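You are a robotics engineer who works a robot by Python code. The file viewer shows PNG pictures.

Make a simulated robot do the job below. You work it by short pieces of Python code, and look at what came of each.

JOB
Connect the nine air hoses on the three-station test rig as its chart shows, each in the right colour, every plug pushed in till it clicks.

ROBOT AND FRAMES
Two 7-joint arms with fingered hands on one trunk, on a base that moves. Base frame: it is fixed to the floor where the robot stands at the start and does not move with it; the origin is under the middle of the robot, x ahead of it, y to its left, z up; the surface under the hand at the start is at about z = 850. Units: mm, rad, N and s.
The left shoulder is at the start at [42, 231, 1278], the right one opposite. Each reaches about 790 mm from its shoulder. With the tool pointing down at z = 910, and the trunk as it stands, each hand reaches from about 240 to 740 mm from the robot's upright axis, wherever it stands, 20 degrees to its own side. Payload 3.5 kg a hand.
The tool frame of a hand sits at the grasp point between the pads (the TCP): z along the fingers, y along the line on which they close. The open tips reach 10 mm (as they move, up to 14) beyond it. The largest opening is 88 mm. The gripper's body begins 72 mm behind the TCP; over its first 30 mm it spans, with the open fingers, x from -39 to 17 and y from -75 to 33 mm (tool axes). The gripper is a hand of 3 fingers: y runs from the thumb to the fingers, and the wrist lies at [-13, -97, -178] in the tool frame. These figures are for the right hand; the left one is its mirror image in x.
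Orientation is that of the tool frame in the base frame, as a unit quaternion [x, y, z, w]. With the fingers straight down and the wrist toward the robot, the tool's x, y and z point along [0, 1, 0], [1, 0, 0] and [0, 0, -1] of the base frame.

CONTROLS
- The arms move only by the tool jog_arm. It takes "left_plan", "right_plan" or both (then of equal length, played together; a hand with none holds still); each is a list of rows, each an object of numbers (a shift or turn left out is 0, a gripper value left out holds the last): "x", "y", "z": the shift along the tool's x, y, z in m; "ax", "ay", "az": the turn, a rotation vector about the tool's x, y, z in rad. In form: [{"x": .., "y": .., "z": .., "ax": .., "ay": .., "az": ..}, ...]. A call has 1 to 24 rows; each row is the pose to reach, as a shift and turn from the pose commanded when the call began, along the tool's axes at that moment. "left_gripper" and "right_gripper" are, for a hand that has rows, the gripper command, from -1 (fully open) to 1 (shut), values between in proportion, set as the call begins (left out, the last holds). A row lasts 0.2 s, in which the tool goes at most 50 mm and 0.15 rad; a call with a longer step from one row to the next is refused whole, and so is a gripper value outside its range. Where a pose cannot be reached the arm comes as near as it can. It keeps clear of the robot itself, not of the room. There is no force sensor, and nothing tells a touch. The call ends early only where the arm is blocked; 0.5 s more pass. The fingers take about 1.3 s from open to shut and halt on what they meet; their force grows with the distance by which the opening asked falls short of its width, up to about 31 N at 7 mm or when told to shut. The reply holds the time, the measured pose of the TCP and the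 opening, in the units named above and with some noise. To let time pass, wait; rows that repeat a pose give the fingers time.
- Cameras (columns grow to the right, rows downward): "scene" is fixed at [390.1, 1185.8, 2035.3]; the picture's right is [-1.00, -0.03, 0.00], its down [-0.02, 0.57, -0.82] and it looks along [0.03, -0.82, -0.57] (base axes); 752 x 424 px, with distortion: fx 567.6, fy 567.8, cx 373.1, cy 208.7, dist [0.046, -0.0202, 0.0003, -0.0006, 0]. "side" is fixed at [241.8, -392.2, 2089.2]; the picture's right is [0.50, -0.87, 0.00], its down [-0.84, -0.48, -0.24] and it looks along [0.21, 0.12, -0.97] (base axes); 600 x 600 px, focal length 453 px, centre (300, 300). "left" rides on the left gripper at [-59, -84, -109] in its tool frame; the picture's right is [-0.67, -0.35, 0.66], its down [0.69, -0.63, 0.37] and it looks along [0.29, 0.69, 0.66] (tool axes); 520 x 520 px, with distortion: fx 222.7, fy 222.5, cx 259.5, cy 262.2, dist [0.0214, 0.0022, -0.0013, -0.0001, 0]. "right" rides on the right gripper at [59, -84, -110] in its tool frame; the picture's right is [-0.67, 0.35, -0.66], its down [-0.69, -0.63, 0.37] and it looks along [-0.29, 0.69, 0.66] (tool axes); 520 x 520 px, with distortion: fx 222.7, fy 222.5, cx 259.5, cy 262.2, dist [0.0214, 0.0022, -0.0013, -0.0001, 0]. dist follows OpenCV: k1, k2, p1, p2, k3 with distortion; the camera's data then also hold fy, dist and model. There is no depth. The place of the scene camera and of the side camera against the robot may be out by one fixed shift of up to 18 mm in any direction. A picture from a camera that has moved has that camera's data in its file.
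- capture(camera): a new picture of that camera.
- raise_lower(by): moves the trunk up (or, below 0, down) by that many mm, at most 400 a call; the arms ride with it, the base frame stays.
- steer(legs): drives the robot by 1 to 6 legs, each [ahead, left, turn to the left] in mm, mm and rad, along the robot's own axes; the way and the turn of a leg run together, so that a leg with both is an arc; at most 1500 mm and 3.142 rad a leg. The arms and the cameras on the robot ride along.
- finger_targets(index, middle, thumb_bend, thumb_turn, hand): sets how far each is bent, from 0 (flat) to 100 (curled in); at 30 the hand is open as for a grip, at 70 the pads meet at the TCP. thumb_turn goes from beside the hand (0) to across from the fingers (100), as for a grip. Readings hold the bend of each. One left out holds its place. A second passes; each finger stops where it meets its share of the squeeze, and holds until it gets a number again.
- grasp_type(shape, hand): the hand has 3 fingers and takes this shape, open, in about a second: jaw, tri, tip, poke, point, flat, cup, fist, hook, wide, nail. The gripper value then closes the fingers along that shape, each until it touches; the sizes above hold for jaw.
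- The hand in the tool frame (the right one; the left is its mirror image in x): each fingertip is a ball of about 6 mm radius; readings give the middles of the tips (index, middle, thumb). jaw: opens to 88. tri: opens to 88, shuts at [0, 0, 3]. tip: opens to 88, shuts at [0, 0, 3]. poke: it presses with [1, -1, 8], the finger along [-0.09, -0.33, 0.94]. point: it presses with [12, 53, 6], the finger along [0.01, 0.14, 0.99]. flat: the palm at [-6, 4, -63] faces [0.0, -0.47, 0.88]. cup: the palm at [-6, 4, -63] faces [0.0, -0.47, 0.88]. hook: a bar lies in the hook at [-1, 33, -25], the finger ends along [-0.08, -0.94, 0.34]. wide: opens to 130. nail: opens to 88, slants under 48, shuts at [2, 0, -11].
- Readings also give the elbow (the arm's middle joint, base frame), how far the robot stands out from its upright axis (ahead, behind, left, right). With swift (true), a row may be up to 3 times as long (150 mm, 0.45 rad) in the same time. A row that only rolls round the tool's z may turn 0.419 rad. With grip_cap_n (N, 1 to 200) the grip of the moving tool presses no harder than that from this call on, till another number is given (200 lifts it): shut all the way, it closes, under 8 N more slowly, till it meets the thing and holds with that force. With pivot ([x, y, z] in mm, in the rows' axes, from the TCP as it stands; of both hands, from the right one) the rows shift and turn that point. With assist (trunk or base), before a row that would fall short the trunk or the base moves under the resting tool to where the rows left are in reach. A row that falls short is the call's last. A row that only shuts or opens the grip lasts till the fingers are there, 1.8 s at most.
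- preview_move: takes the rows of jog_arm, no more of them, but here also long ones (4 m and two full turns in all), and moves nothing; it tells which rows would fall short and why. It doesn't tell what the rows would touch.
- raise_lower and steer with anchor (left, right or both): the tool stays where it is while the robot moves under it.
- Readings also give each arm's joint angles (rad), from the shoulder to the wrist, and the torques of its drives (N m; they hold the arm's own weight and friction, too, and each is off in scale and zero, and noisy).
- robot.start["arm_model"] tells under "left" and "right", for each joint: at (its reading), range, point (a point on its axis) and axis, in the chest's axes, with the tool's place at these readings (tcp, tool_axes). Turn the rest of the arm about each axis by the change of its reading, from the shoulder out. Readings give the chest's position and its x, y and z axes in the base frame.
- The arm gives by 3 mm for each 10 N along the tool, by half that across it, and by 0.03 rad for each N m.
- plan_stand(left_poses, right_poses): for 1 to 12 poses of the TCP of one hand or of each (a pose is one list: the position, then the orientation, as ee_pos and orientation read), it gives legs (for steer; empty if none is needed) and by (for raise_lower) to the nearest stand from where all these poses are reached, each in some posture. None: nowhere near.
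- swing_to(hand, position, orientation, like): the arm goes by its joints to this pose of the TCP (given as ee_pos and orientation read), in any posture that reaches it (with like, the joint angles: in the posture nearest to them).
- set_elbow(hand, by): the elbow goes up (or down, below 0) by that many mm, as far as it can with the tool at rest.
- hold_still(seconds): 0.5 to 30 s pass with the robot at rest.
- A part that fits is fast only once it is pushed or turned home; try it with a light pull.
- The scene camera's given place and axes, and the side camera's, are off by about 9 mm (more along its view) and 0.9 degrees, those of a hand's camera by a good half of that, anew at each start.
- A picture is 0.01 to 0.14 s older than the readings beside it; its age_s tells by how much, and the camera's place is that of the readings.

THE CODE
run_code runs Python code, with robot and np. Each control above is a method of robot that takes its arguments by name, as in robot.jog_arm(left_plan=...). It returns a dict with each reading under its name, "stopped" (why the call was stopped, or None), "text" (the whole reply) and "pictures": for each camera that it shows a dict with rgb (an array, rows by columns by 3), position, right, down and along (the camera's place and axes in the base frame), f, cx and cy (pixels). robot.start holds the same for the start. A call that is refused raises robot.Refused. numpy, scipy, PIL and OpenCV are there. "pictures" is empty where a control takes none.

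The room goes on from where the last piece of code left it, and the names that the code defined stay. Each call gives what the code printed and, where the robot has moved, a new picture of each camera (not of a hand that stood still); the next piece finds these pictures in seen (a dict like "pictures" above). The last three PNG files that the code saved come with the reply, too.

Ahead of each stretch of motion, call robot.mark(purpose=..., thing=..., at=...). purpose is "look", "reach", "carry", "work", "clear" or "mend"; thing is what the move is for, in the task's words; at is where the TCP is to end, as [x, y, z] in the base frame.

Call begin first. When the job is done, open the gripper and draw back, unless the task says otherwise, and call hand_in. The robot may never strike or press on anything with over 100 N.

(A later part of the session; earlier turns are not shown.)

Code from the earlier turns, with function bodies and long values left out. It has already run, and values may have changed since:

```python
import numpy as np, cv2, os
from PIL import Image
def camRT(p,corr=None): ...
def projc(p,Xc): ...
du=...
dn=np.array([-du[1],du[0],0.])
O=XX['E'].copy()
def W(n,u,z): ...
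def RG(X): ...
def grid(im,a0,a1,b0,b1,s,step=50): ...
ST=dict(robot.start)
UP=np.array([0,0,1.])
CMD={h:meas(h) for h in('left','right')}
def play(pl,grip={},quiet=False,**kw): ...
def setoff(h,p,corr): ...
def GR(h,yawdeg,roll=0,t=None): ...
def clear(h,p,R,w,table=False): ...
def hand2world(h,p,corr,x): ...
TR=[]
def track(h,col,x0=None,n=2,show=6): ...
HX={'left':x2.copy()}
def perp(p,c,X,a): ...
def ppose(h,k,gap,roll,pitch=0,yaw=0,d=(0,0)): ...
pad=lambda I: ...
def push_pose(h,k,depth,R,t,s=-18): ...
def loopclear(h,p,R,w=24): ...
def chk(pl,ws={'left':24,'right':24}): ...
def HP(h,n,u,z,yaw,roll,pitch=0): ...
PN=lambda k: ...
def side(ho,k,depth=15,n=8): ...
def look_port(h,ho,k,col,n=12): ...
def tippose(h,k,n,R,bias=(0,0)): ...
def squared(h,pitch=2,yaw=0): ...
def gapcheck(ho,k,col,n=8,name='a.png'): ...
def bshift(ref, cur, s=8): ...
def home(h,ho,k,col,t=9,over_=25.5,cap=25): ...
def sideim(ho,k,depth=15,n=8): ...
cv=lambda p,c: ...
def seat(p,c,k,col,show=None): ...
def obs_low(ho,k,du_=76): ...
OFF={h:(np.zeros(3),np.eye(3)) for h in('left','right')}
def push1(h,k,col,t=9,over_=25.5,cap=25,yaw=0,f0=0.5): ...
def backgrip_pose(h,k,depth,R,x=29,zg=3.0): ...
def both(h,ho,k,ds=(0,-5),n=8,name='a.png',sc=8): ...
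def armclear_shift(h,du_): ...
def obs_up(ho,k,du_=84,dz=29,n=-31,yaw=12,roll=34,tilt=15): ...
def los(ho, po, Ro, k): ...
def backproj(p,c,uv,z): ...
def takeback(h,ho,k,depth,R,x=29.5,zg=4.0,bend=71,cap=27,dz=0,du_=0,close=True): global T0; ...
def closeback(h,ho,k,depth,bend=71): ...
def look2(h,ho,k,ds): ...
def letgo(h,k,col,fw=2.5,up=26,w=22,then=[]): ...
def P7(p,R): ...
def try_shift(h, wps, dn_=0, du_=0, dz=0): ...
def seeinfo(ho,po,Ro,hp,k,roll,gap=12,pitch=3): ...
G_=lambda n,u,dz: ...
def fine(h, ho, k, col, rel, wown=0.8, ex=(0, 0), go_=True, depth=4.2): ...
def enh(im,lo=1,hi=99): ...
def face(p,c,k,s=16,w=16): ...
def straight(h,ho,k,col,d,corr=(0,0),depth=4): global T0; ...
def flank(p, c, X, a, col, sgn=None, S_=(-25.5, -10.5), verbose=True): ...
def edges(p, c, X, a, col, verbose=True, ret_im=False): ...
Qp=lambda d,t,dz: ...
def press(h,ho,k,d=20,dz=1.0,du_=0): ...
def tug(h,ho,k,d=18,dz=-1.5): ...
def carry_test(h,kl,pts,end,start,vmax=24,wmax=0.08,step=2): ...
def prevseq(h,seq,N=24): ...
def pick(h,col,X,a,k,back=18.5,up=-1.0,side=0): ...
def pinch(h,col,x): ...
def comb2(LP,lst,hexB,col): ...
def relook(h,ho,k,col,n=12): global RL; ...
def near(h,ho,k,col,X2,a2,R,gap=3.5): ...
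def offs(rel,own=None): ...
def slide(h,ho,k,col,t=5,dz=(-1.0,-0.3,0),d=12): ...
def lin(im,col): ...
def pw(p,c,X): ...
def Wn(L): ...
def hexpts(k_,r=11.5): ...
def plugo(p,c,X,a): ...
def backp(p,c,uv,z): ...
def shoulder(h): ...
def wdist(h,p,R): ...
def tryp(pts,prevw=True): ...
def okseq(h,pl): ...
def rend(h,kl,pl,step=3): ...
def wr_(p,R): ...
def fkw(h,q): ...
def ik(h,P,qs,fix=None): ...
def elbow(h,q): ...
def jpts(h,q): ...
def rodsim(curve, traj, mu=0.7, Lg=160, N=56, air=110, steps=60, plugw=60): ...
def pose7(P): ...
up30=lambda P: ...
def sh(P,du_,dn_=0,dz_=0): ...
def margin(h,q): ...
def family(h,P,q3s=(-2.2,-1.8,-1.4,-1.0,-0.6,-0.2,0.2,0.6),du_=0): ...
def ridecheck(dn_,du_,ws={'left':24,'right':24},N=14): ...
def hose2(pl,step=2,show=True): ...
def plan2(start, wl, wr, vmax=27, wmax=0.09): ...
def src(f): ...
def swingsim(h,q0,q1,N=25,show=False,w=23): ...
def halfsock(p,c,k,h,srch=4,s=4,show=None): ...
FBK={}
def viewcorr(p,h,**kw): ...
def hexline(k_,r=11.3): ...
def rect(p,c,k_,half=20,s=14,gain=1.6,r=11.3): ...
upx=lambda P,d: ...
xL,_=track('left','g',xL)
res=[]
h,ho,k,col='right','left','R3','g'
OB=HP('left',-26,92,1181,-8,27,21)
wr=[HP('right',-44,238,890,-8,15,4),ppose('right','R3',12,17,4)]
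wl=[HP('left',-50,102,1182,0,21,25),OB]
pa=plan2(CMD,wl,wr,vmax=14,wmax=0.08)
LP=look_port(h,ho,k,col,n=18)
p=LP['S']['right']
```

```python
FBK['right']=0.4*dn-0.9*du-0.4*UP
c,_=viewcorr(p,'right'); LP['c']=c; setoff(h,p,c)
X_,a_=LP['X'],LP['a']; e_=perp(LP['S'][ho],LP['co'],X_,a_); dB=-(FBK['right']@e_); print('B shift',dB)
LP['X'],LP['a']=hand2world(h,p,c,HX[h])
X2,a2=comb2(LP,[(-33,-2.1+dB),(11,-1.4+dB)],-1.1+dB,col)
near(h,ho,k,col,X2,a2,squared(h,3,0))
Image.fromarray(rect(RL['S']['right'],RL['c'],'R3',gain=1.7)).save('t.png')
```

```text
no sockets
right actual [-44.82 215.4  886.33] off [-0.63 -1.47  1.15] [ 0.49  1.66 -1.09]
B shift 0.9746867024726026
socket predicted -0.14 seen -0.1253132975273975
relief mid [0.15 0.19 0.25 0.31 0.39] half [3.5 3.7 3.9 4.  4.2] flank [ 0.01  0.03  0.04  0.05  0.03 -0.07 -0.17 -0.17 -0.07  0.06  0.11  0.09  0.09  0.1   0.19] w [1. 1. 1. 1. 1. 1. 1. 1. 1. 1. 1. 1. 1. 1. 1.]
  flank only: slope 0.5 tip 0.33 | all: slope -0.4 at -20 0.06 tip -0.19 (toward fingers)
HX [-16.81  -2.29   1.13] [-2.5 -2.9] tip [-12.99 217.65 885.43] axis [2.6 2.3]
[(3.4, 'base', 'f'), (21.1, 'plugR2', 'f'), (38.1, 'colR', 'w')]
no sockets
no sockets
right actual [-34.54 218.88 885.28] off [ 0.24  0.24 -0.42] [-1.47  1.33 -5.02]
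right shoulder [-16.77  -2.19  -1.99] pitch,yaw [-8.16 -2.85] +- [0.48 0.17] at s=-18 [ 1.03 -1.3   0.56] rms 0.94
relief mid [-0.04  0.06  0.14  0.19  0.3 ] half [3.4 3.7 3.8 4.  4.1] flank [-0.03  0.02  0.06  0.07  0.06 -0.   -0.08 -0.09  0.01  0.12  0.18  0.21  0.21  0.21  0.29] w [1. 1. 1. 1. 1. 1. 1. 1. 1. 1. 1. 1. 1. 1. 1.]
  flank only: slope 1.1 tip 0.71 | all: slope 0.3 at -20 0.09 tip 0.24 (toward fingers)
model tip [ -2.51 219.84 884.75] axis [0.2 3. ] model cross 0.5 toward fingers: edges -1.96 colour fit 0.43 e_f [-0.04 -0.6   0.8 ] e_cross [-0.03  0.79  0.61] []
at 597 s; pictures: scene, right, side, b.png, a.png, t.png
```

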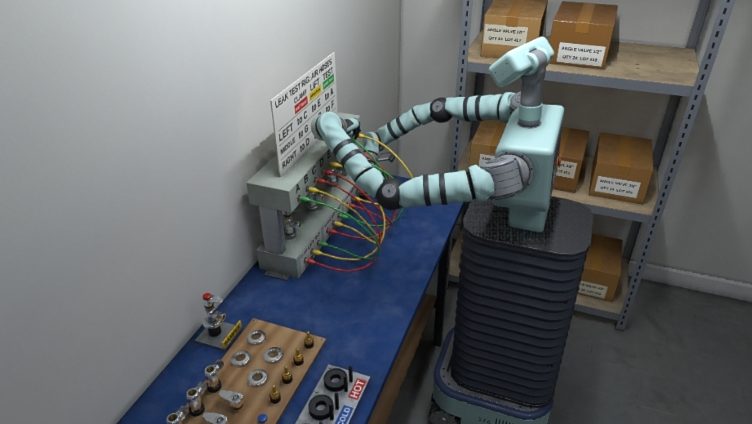

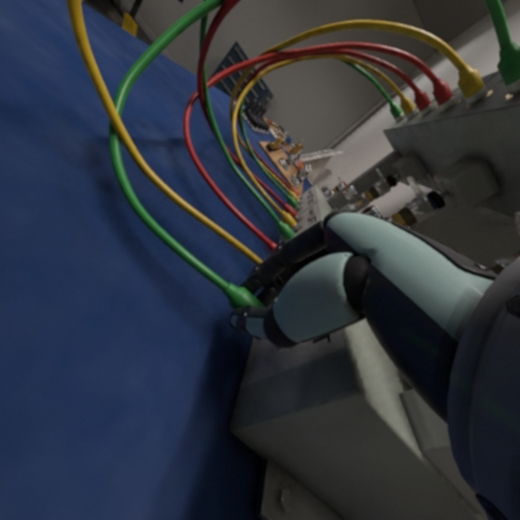

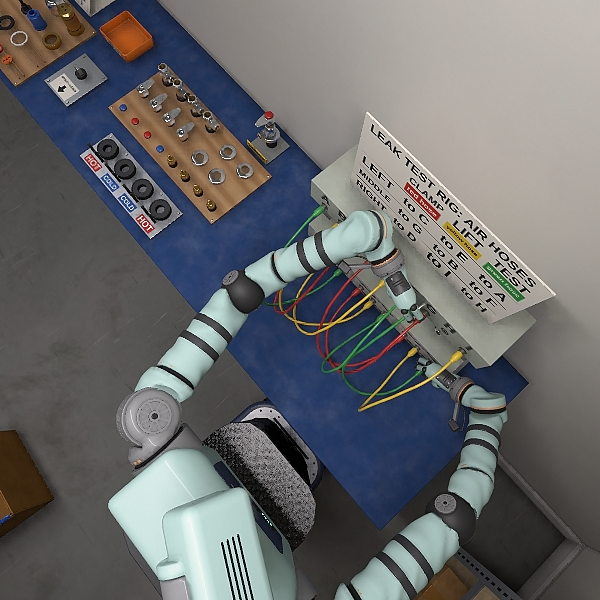

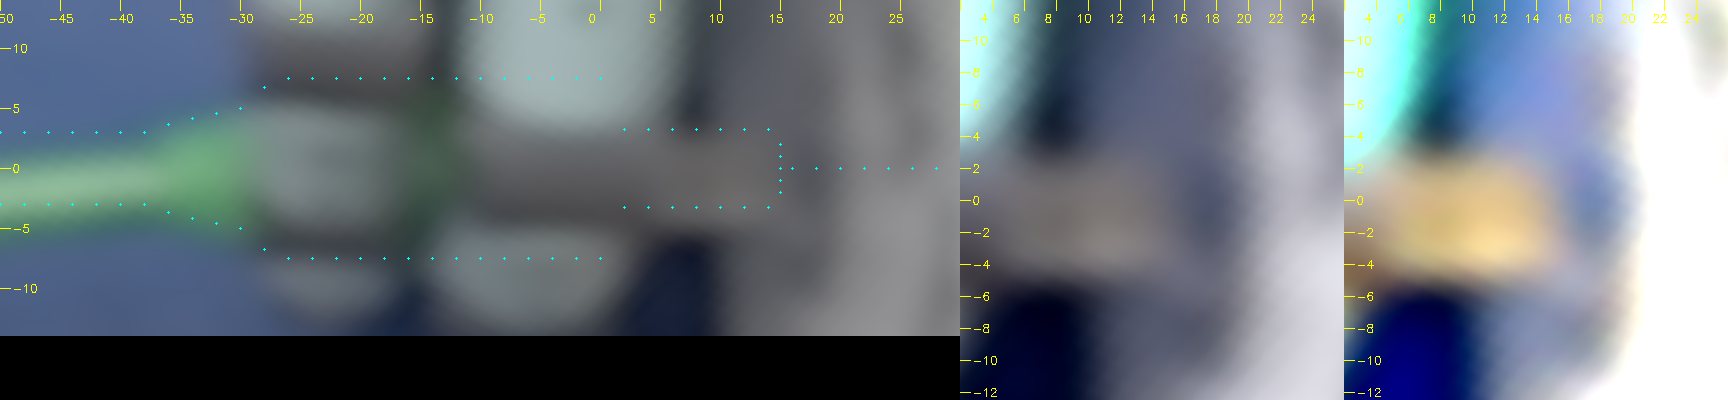

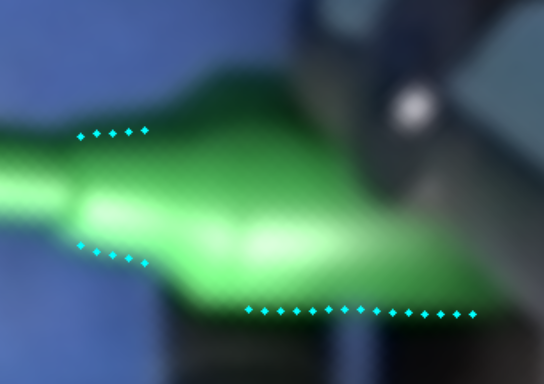

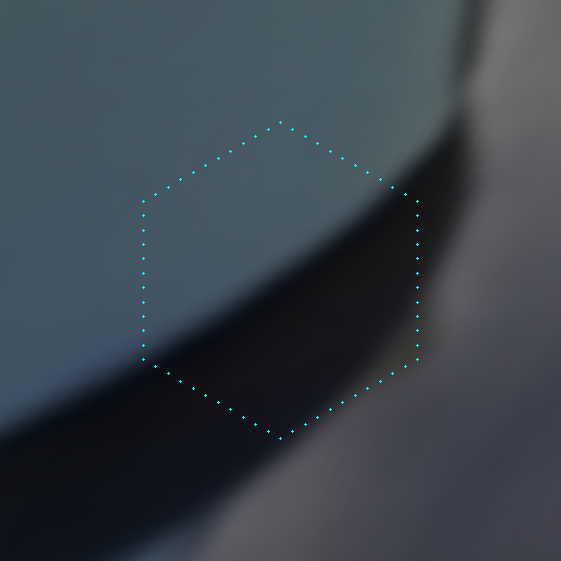

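```python
def rect2(p,c,u0,u1,z0,z1,s=8,gain=1.6):
    A,B=np.meshgrid(np.arange(u0*s,u1*s)/s,np.arange(z1*s,z0*s,-1)/s); R,t=camRT(p,c); uv=projc(p,(W(0*A,A,B)-t)@R).astype(np.float32)
    return cv2.remap(p['rgbf'].astype(np.float32),uv[...,0],uv[...,1],cv2.INTER_CUBIC)*gain
I0=rect2(LP['S']['right'],LP['c'],205,285,845,940); I1=rect2(RL['S']['right'],RL['c'],205,285,845,940,gain=2.0)
Image.fromarray(np.hstack([grid(np.clip(I,0,255).astype(np.uint8),205,285,940,845,8,10) for I in(I0,I1)])).save('t.png')
def edge(I,axis_,sl,lo,hi):
    g=I.mean(2); pr=g[sl].mean(0) if axis_=='u' else g[:,sl].mean(1); d=np.abs(np.gradient(cv2.GaussianBlur(pr[None].astype(np.float32),(0,0),4)[0]))[lo:hi]; i=d.argmax(); w=d[max(0,i-8):i+9]**3; return (lo+(w*np.arange(max(0,i-8),max(0,i-8)+len(w))).sum()/w.sum())/8
for I in(I0,I1):
    print('right edge',[round(205+edge(I,'u',slice((940-z-4)*8,(940-z+4)*8),58*8,72*8),2) for z in(865,885,915)],'top',[round(940-edge(I,'z',slice((u-205-4)*8,(u-205+4)*8),3*8,17*8),2) for u in(245,260)],'bottom',[round(940-edge(I,'z',slice((u-205-4)*8,(u-205+4)*8),82*8,94*8),2) for u in(230,245,260)])
```

```text
right edge [np.float64(275.9), np.float64(270.9), np.float64(269.07)] top [np.float64(929.46), np.float64(929.41)] bottom [np.float64(852.42), np.float64(852.38), np.float64(852.25)]
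right edge [np.float64(276.26), np.float64(271.73), np.float64(271.69)] top [np.float64(930.41), np.float64(931.8)] bottom [np.float64(852.77), np.float64(852.75), np.float64(852.82)]
at 597 s; pictures: t.png
```

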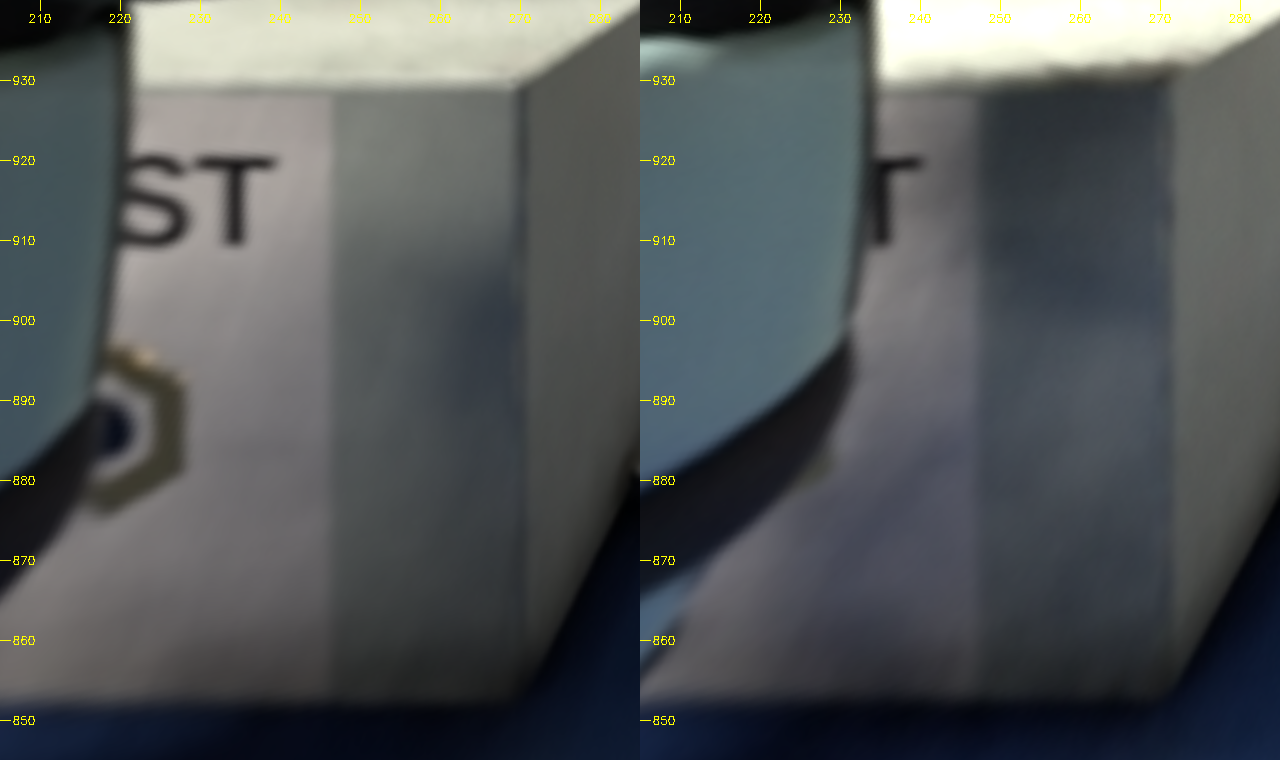

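```python
o=offs(-0.4,-1.6); print(o); TR.clear()
r=straight(h,ho,k,col,RL['gap']+4.2,-o*0.9)
```

```text
[ 0.66 -1.51]
no sockets
right shoulder [-16.18  -2.27  -2.47] pitch,yaw [-8.84 -2.85] +- [0.49 0.17] at s=-18 [ 1.58 -1.37  0.29] rms 0.86
hand pushes (n,u,z) [ 3.04  0.25 -0.49] res [-0.36 -0.71 -0.19 -0.75 -0.01  0.07 -0.02]
TCP [-26.6 218.5 886.8] lag [1.3 0.2 0.1] depth 5.0 tip [221.1 891.2] w 8.4 [[5.6, 8.4, 3.0], [-9.0, 10.5, 2.2], [1.8, -11.6, 3.9]]
no sockets
at 604 s; pictures: scene, right, side, t.png, a.png
```

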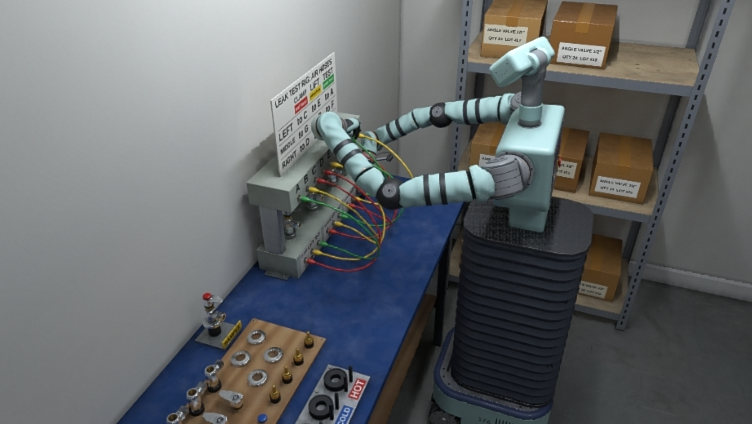

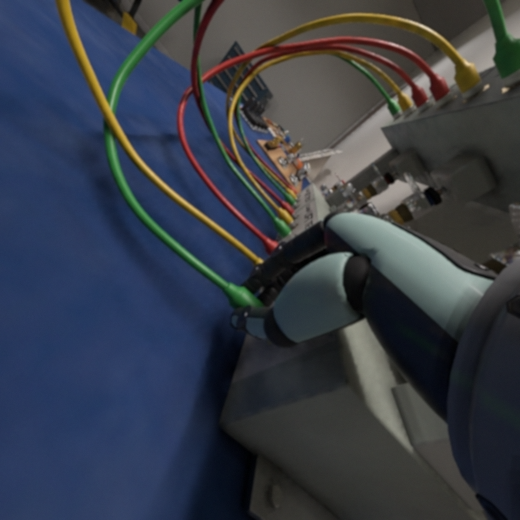

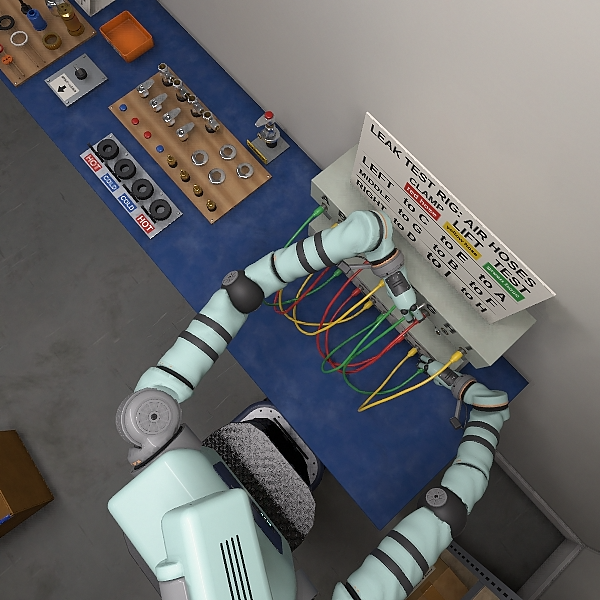

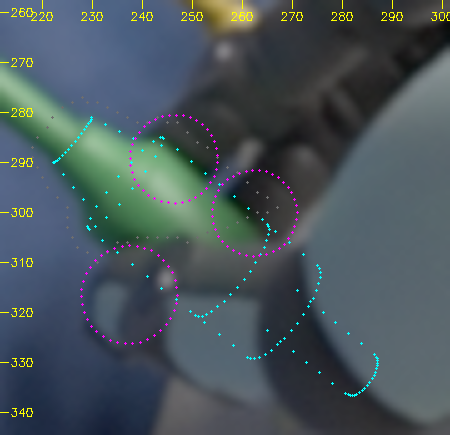

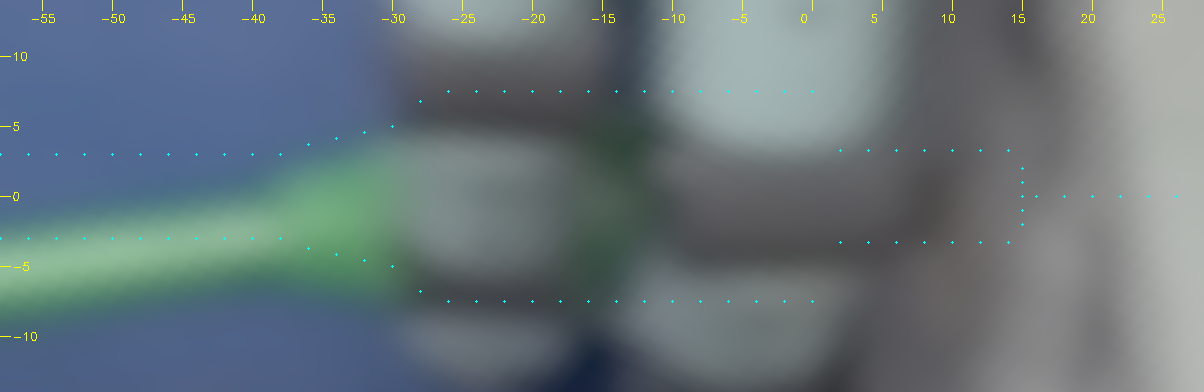

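```python
R=OFF[h][1]@CMD[h][1]; o_=tippose(h,k,4.2,R)[0]-CMD[h][0]; print(RG(O+o_).round(2),RG(O+OFF[h][0]).round(2)); OFF[h]=(0.5*o_+0.5*OFF[h][0],OFF[h][1])
d_=slide(h,ho,k,col,t=8,dz=(0,0.6,0.9),d=12.5); print(d_); side(ho,k,9)
```

```text
[ 0.24 -1.01 -0.21] [ 0.24  0.24 -0.42]
[(6.7, 'base', 'f'), (21.9, 'plugR2', 'f'), (52.6, 'colR', 'p')] [ 1.6 -0.5  1.9]
no sockets
right shoulder [-15.28  -2.48   3.15] pitch,yaw [ 6.52 -3.55] +- [0.46 0.17] at s=-18 [ 2.57 -1.37  1.11] rms 0.97
hand pushes (n,u,z) [ 5.51 -1.81  1.21] res [-0.56  0.06  0.8  -0.24 -0.14  0.04 -0.09]
TCP [-21.3 217.7 888.4] lag [-1.5  0.5 -1.2] depth 9.4 tip [219.  887.4] w 8.4 [[5.0, 9.8, 3.3], [-8.2, 9.1, 1.7], [1.8, -11.6, 3.9]]
9.396353374884171
no sockets
at 614 s; pictures: scene, right, side, t.png, a.png
```

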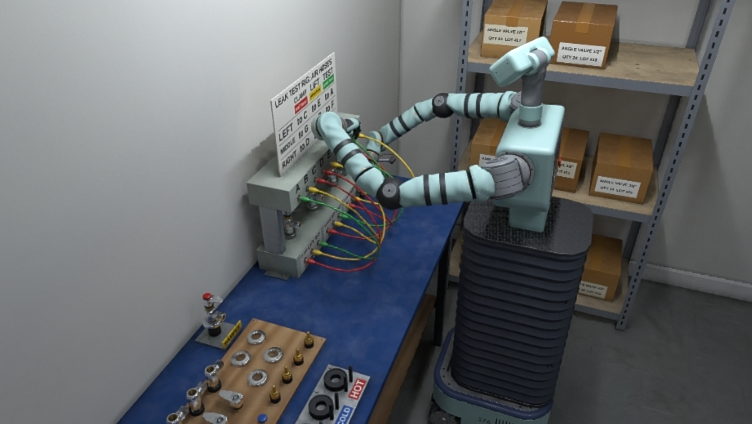

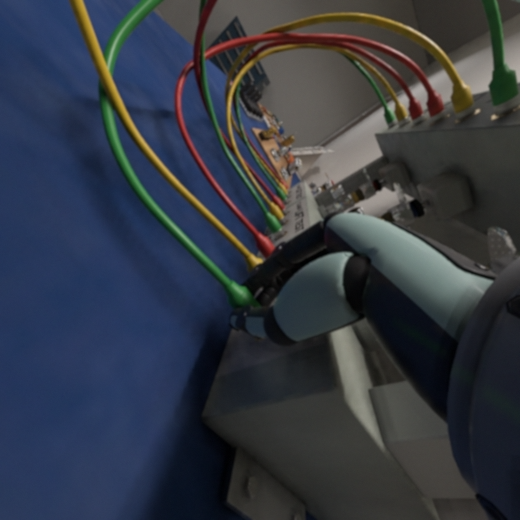

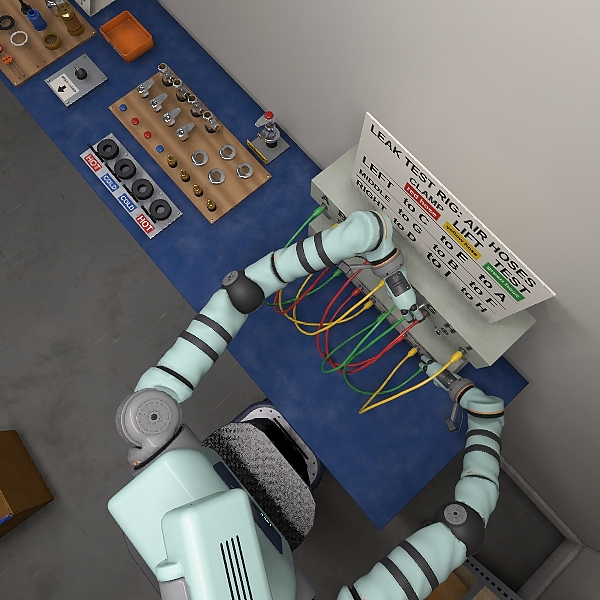

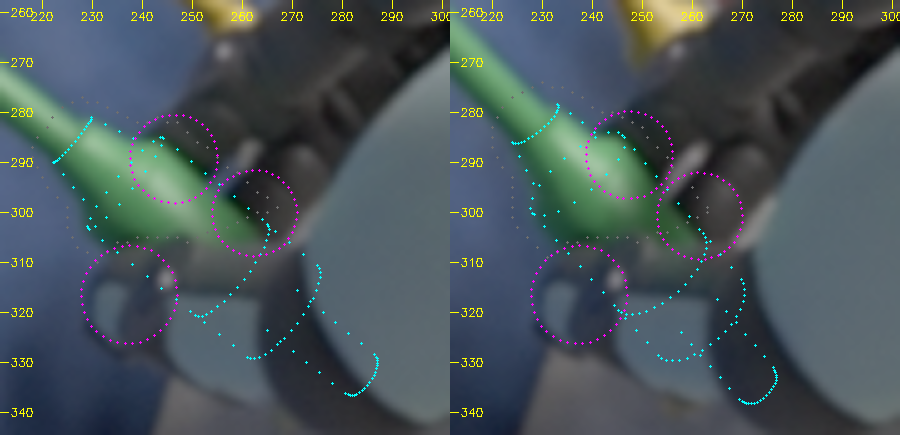

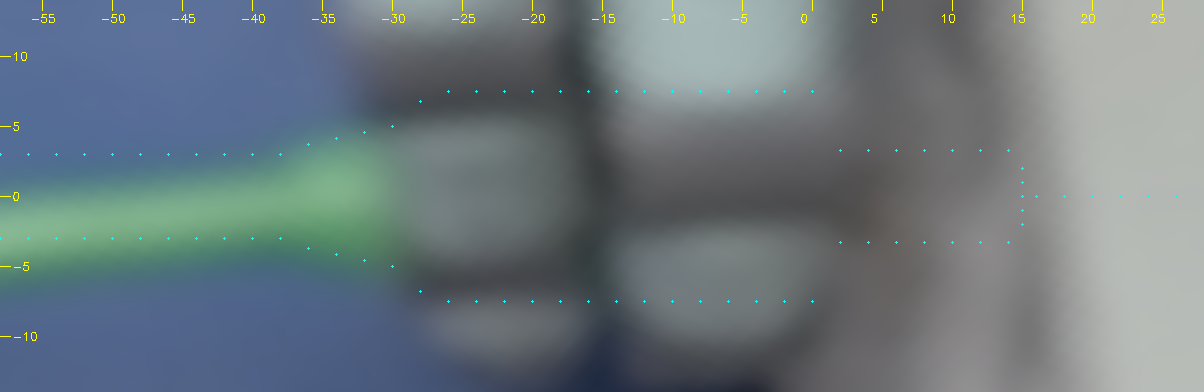

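```python
takeback(h,ho,k,8.8,GR(h,0,15,10),dz=-0.7,x=30)
```

```text
shift [-16.9   1.3  -2.2] turn 4.2 [(10.1, 'base', 'f'), (17.5, 'plugR2', 'f'), (57.3, 'spout170', 'p')]
no sockets
no sockets
open at [-37.8 217.5 888.3] wanted [-36.7 218.5 887.4]
hand pushes (n,u,z) [ 1.99 -1.7   0.34] res [-0.23  0.31  0.12  0.18  0.04 -0.02 -0.01]
[[4.4, 7.2, 3.0], [-8.9, 15.7, 3.2], [1.2, -7.1, 3.2]] [67.0, 61.0, 69.0, 100.0] 624.7
no sockets
no sockets
TCP [-38.1 217.9 888. ] lag [-1.3 -0.6  0.6] pinch [-40.3 216.9 884.6] port [218.  886.3]
at 625 s; pictures: scene, right, side, b.png, a.png
```

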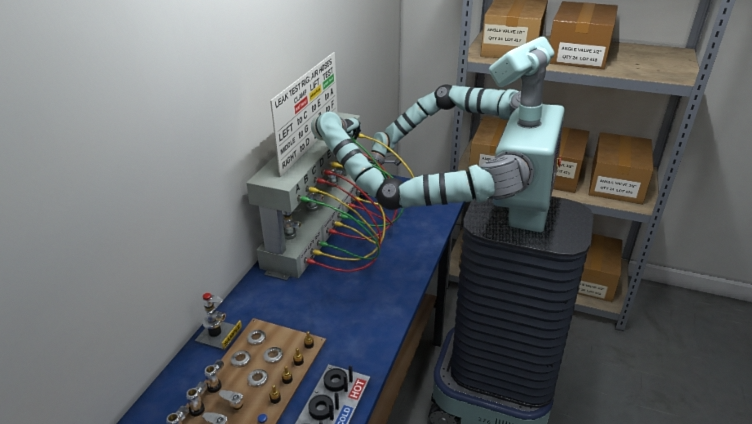

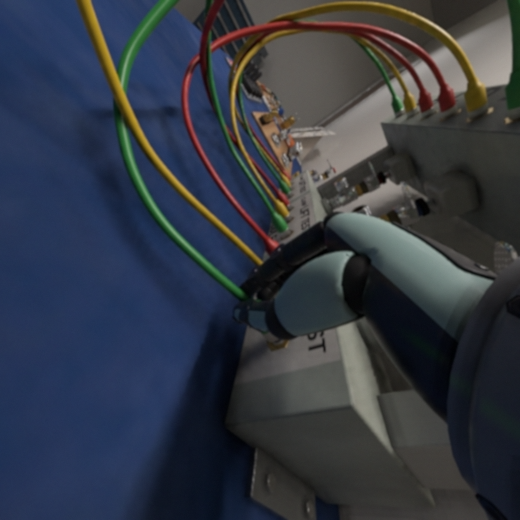

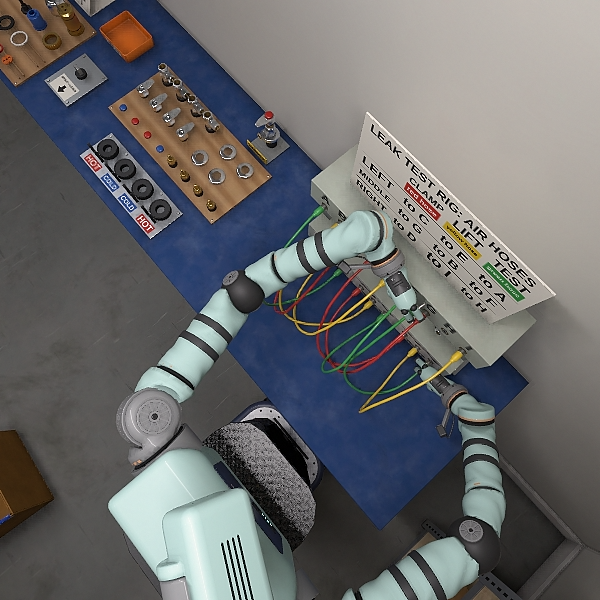

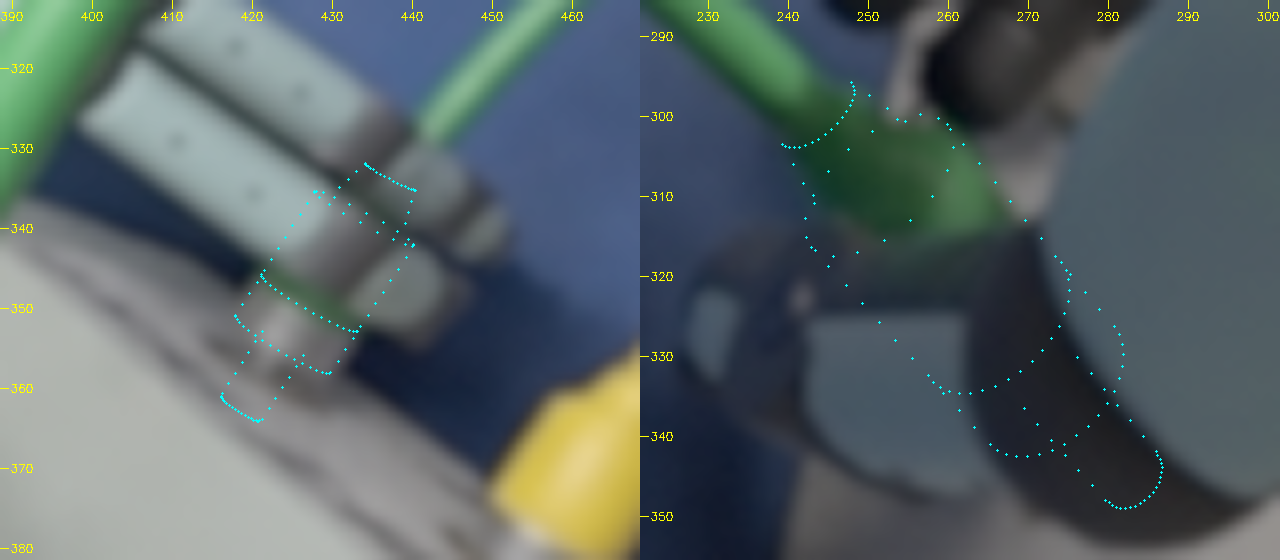

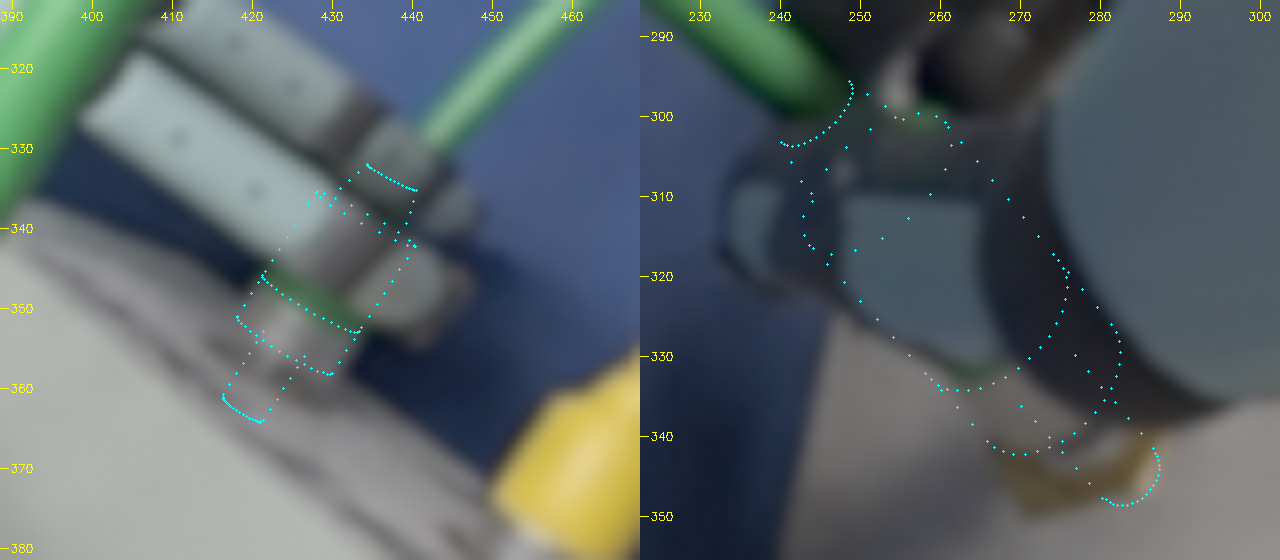

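```python
S,C=press(h,ho,k,d=20.5,dz=1.9,du_=0.7)
```

```text
hand pushes (n,u,z) [23.9 -3.8  3.2] res [ 0.99  0.49 -0.38  0.97  0.05 -0.11 -0.05]
[[5.6, 8.9, 3.4], [-8.9, 15.7, 3.2], [3.9, -7.6, 2.9]] [66.0, 61.0, 69.0, 100.0] 626.6
no sockets
no sockets
TCP [-25.8 219.5 888.9] lag [-9.6  0.3 -0.4] pinch [-30.  217.8 885.4] port [218.  886.3]
at 627 s; pictures: scene, right, side, a.png
```

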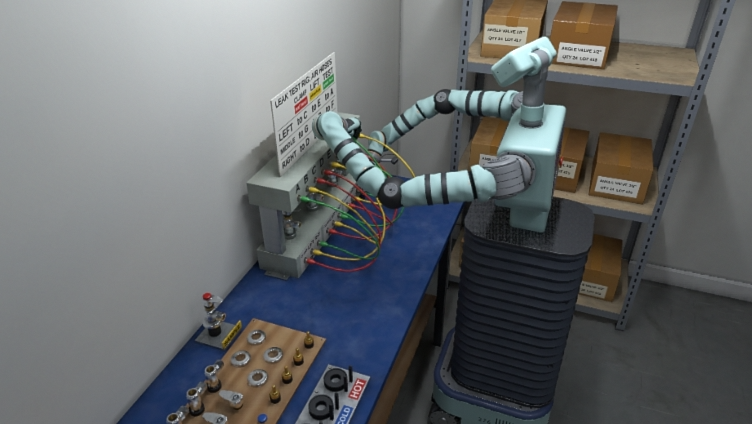

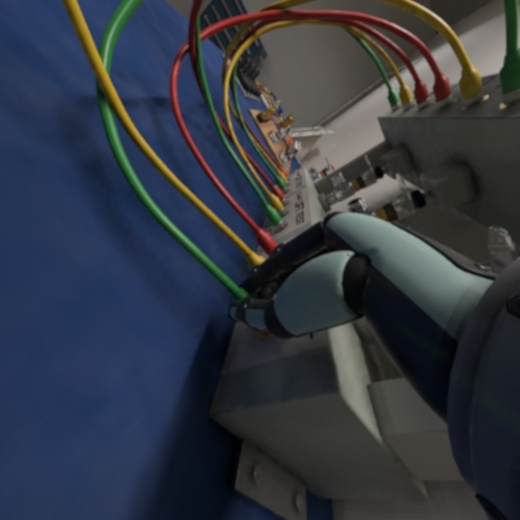

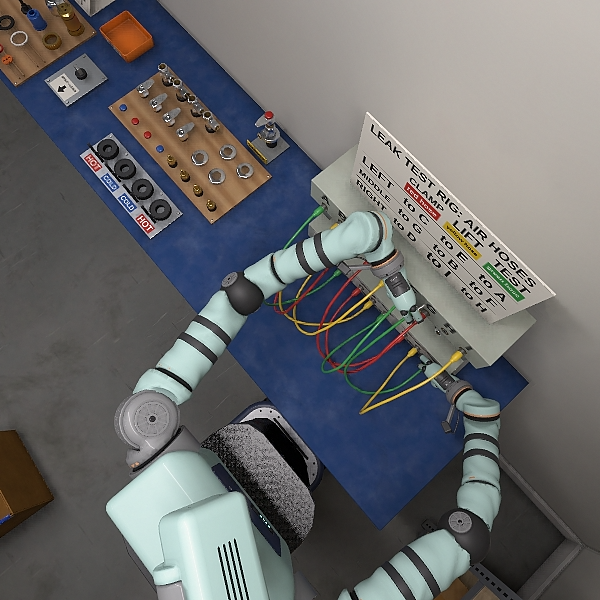

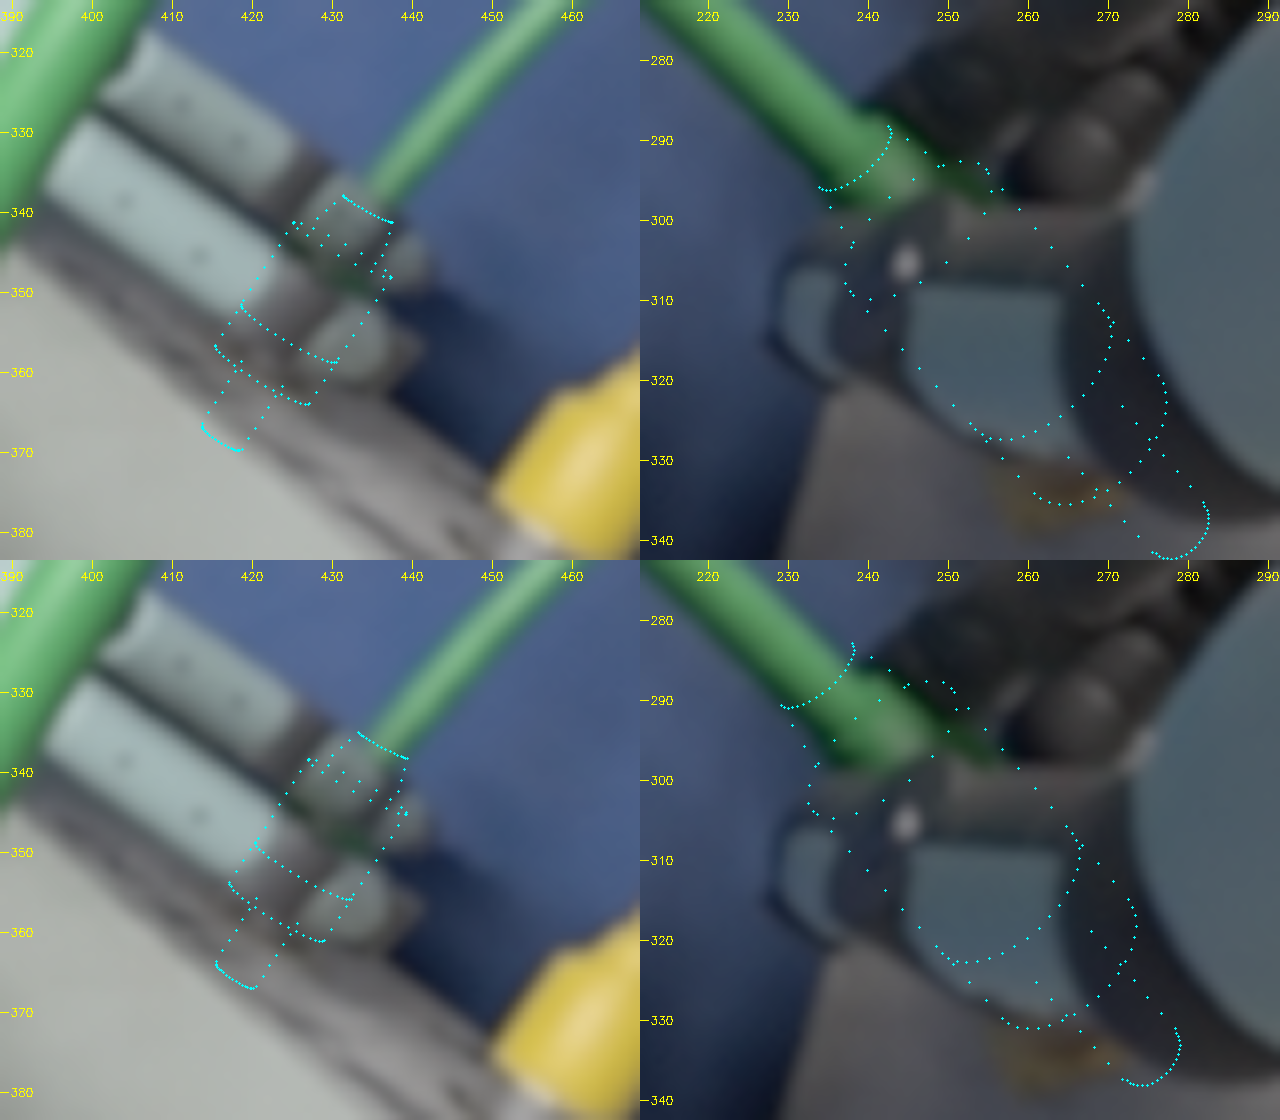

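```python
S,C=tug(h,ho,k,d=18.5,dz=-1.3)
```

```text
hand pushes (n,u,z) [-7.57  0.67  1.05] res [-0.04  0.45  0.08  0.42  0.05 -0.06  0.02]
[[4.6, 6.5, 2.3], [-8.3, 11.5, 3.3], [0.0, -7.9, 1.9]] [69.0, 66.0, 68.0, 100.0] 627.7
no sockets
no sockets
TCP [-31.4 218.8 887.8] lag [ 3.3 -0.4 -0.2] pinch [-33.3 218.8 885.2] port [218.  886.3]
at 628 s; pictures: scene, right, left, side, a.png
```

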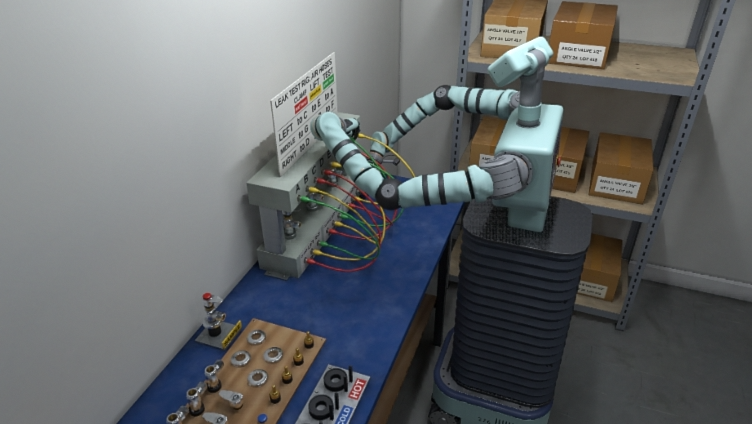

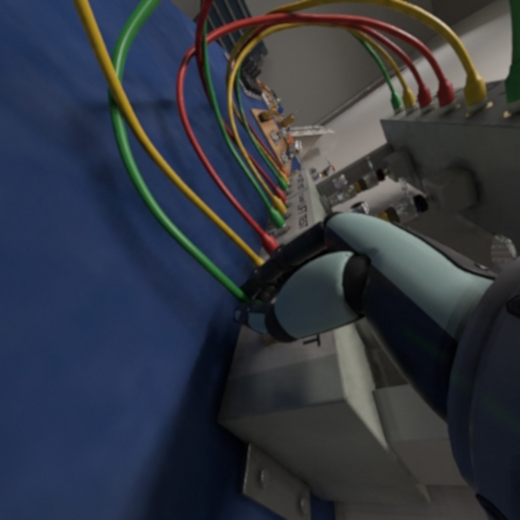

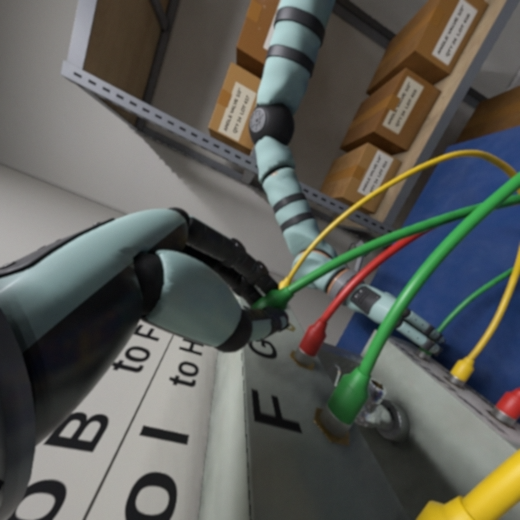

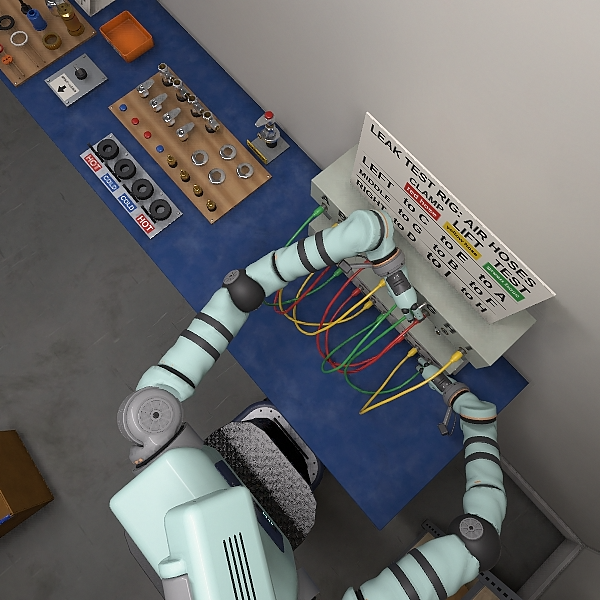

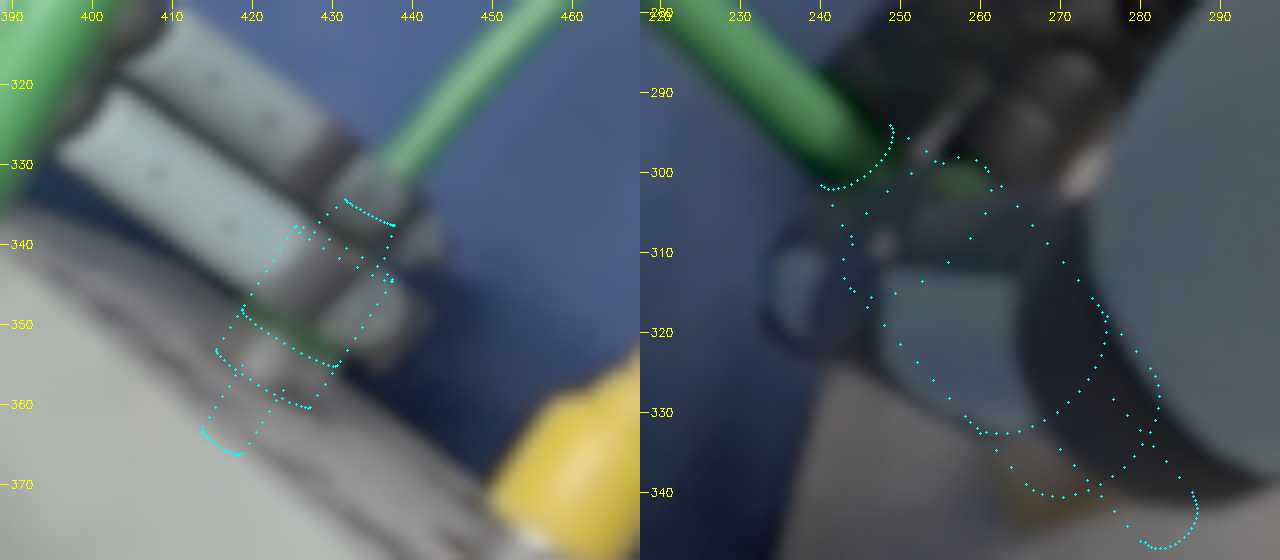

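```python
letgo(h,k,col,w=22); FBK.clear()
q,co=gapcheck(ho,k,col,n=12); seat(q,co,k,col); seat(q,co,'R2','y')
xL,_=track('left','g',xL,show=3)
h,ho,k='left','right','H'
HX['left']=np.array([19.8,-2.0,-0.3,-0.10,-0.02])
for kw in[dict(du_=100,dz=40),dict(du_=110,dz=36),dict(du_=125,dz=40),dict(du_=110,dz=45)]:
    P_=obs_up('right','H',**kw); s=seeinfo('right',*P_,'left','H',0,pitch=5); print(kw,RG(P_[0]).round(),s['cam'],s['d'],s['px'],s['occ'],s['sin'],s['clr'],s['loop'],s['los'],round(wdist('right',*P_)))
for rl in(-6,0):
    P_=ppose('left','H',-4,rl,3.5); print(rl,clear('left',*P_,11,True)[:3],loopclear('left',*P_,22)[0],round(wdist('left',*P_)))
```

```text
no sockets
R3 left shoulder n 0.49 lat [-0.1 -0.2] [0.5 1.5] dist 430.0 behind 12.0 rms 0.57
R2 left shoulder n 1.22 lat [-0.1 -0.5] [0.7 1.5] dist 403.0 behind 13.0 rms 0.61
t 629.2 w 8.5 [[-5.7, 9.7, 2.7], [7.4, 8.6, 2.9], [-1.8, -11.7, 1.5]]
left shoulder [19.53 -1.53 -1.77] pitch,yaw [-10.46  -2.12] +- [0.99 0.65] at s=-18 [ 1.84 -0.87  1.5 ] rms 0.86
{'du_': 100, 'dz': 40} [ -31.  265. 1162.] [ -87.  400. 1193.] 256 [227. 292.] [ 7.7 10.1  6.   1.7  0.5 11.4] 0.94 (19.1, 'beam', 'f') (46, 'R2I', 'f') (8.4, 'I') 555
{'du_': 110, 'dz': 36} [ -31.  275. 1158.] [ -87.  410. 1189.] 264 [230. 287.] [10.2 10.5  6.3  2.   0.6 11.4] 0.93 (19.1, 'beam', 'f') (49, 'R2I', 'f') (6.9, 'I') 556
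{'du_': 125, 'dz': 40} [ -31.  290. 1162.] [ -87.  425. 1193.] 279 [228. 284.] [10.4 10.9  6.7  2.3  0.5 11.4] 0.93 (19.3, 'beam', 'f') (63, 'R2I', 'f') (7.0, 'I') 558
{'du_': 110, 'dz': 45} [ -31.  275. 1167.] [ -87.  410. 1198.] 266 [224. 290.] [ 9.2 10.4  6.2  1.9  0.4 11.4] 0.94 (19.1, 'beam', 'f') (56, 'R2I', 'f') (8.8, 'I') 557
-6 [(7.3, 'beam', 'f'), (19.4, 'plugI', 'f'), (23.5, 'chart', 'w')] (21, 'R2I', 'f') 602
0 [(7.8, 'beam', 'f'), (21.8, 'plugI', 'f'), (23.0, 'chart', 'w')] (23, 'R2I', 'f') 596
at 629 s; pictures: scene, right, side, a.png, t.png
```

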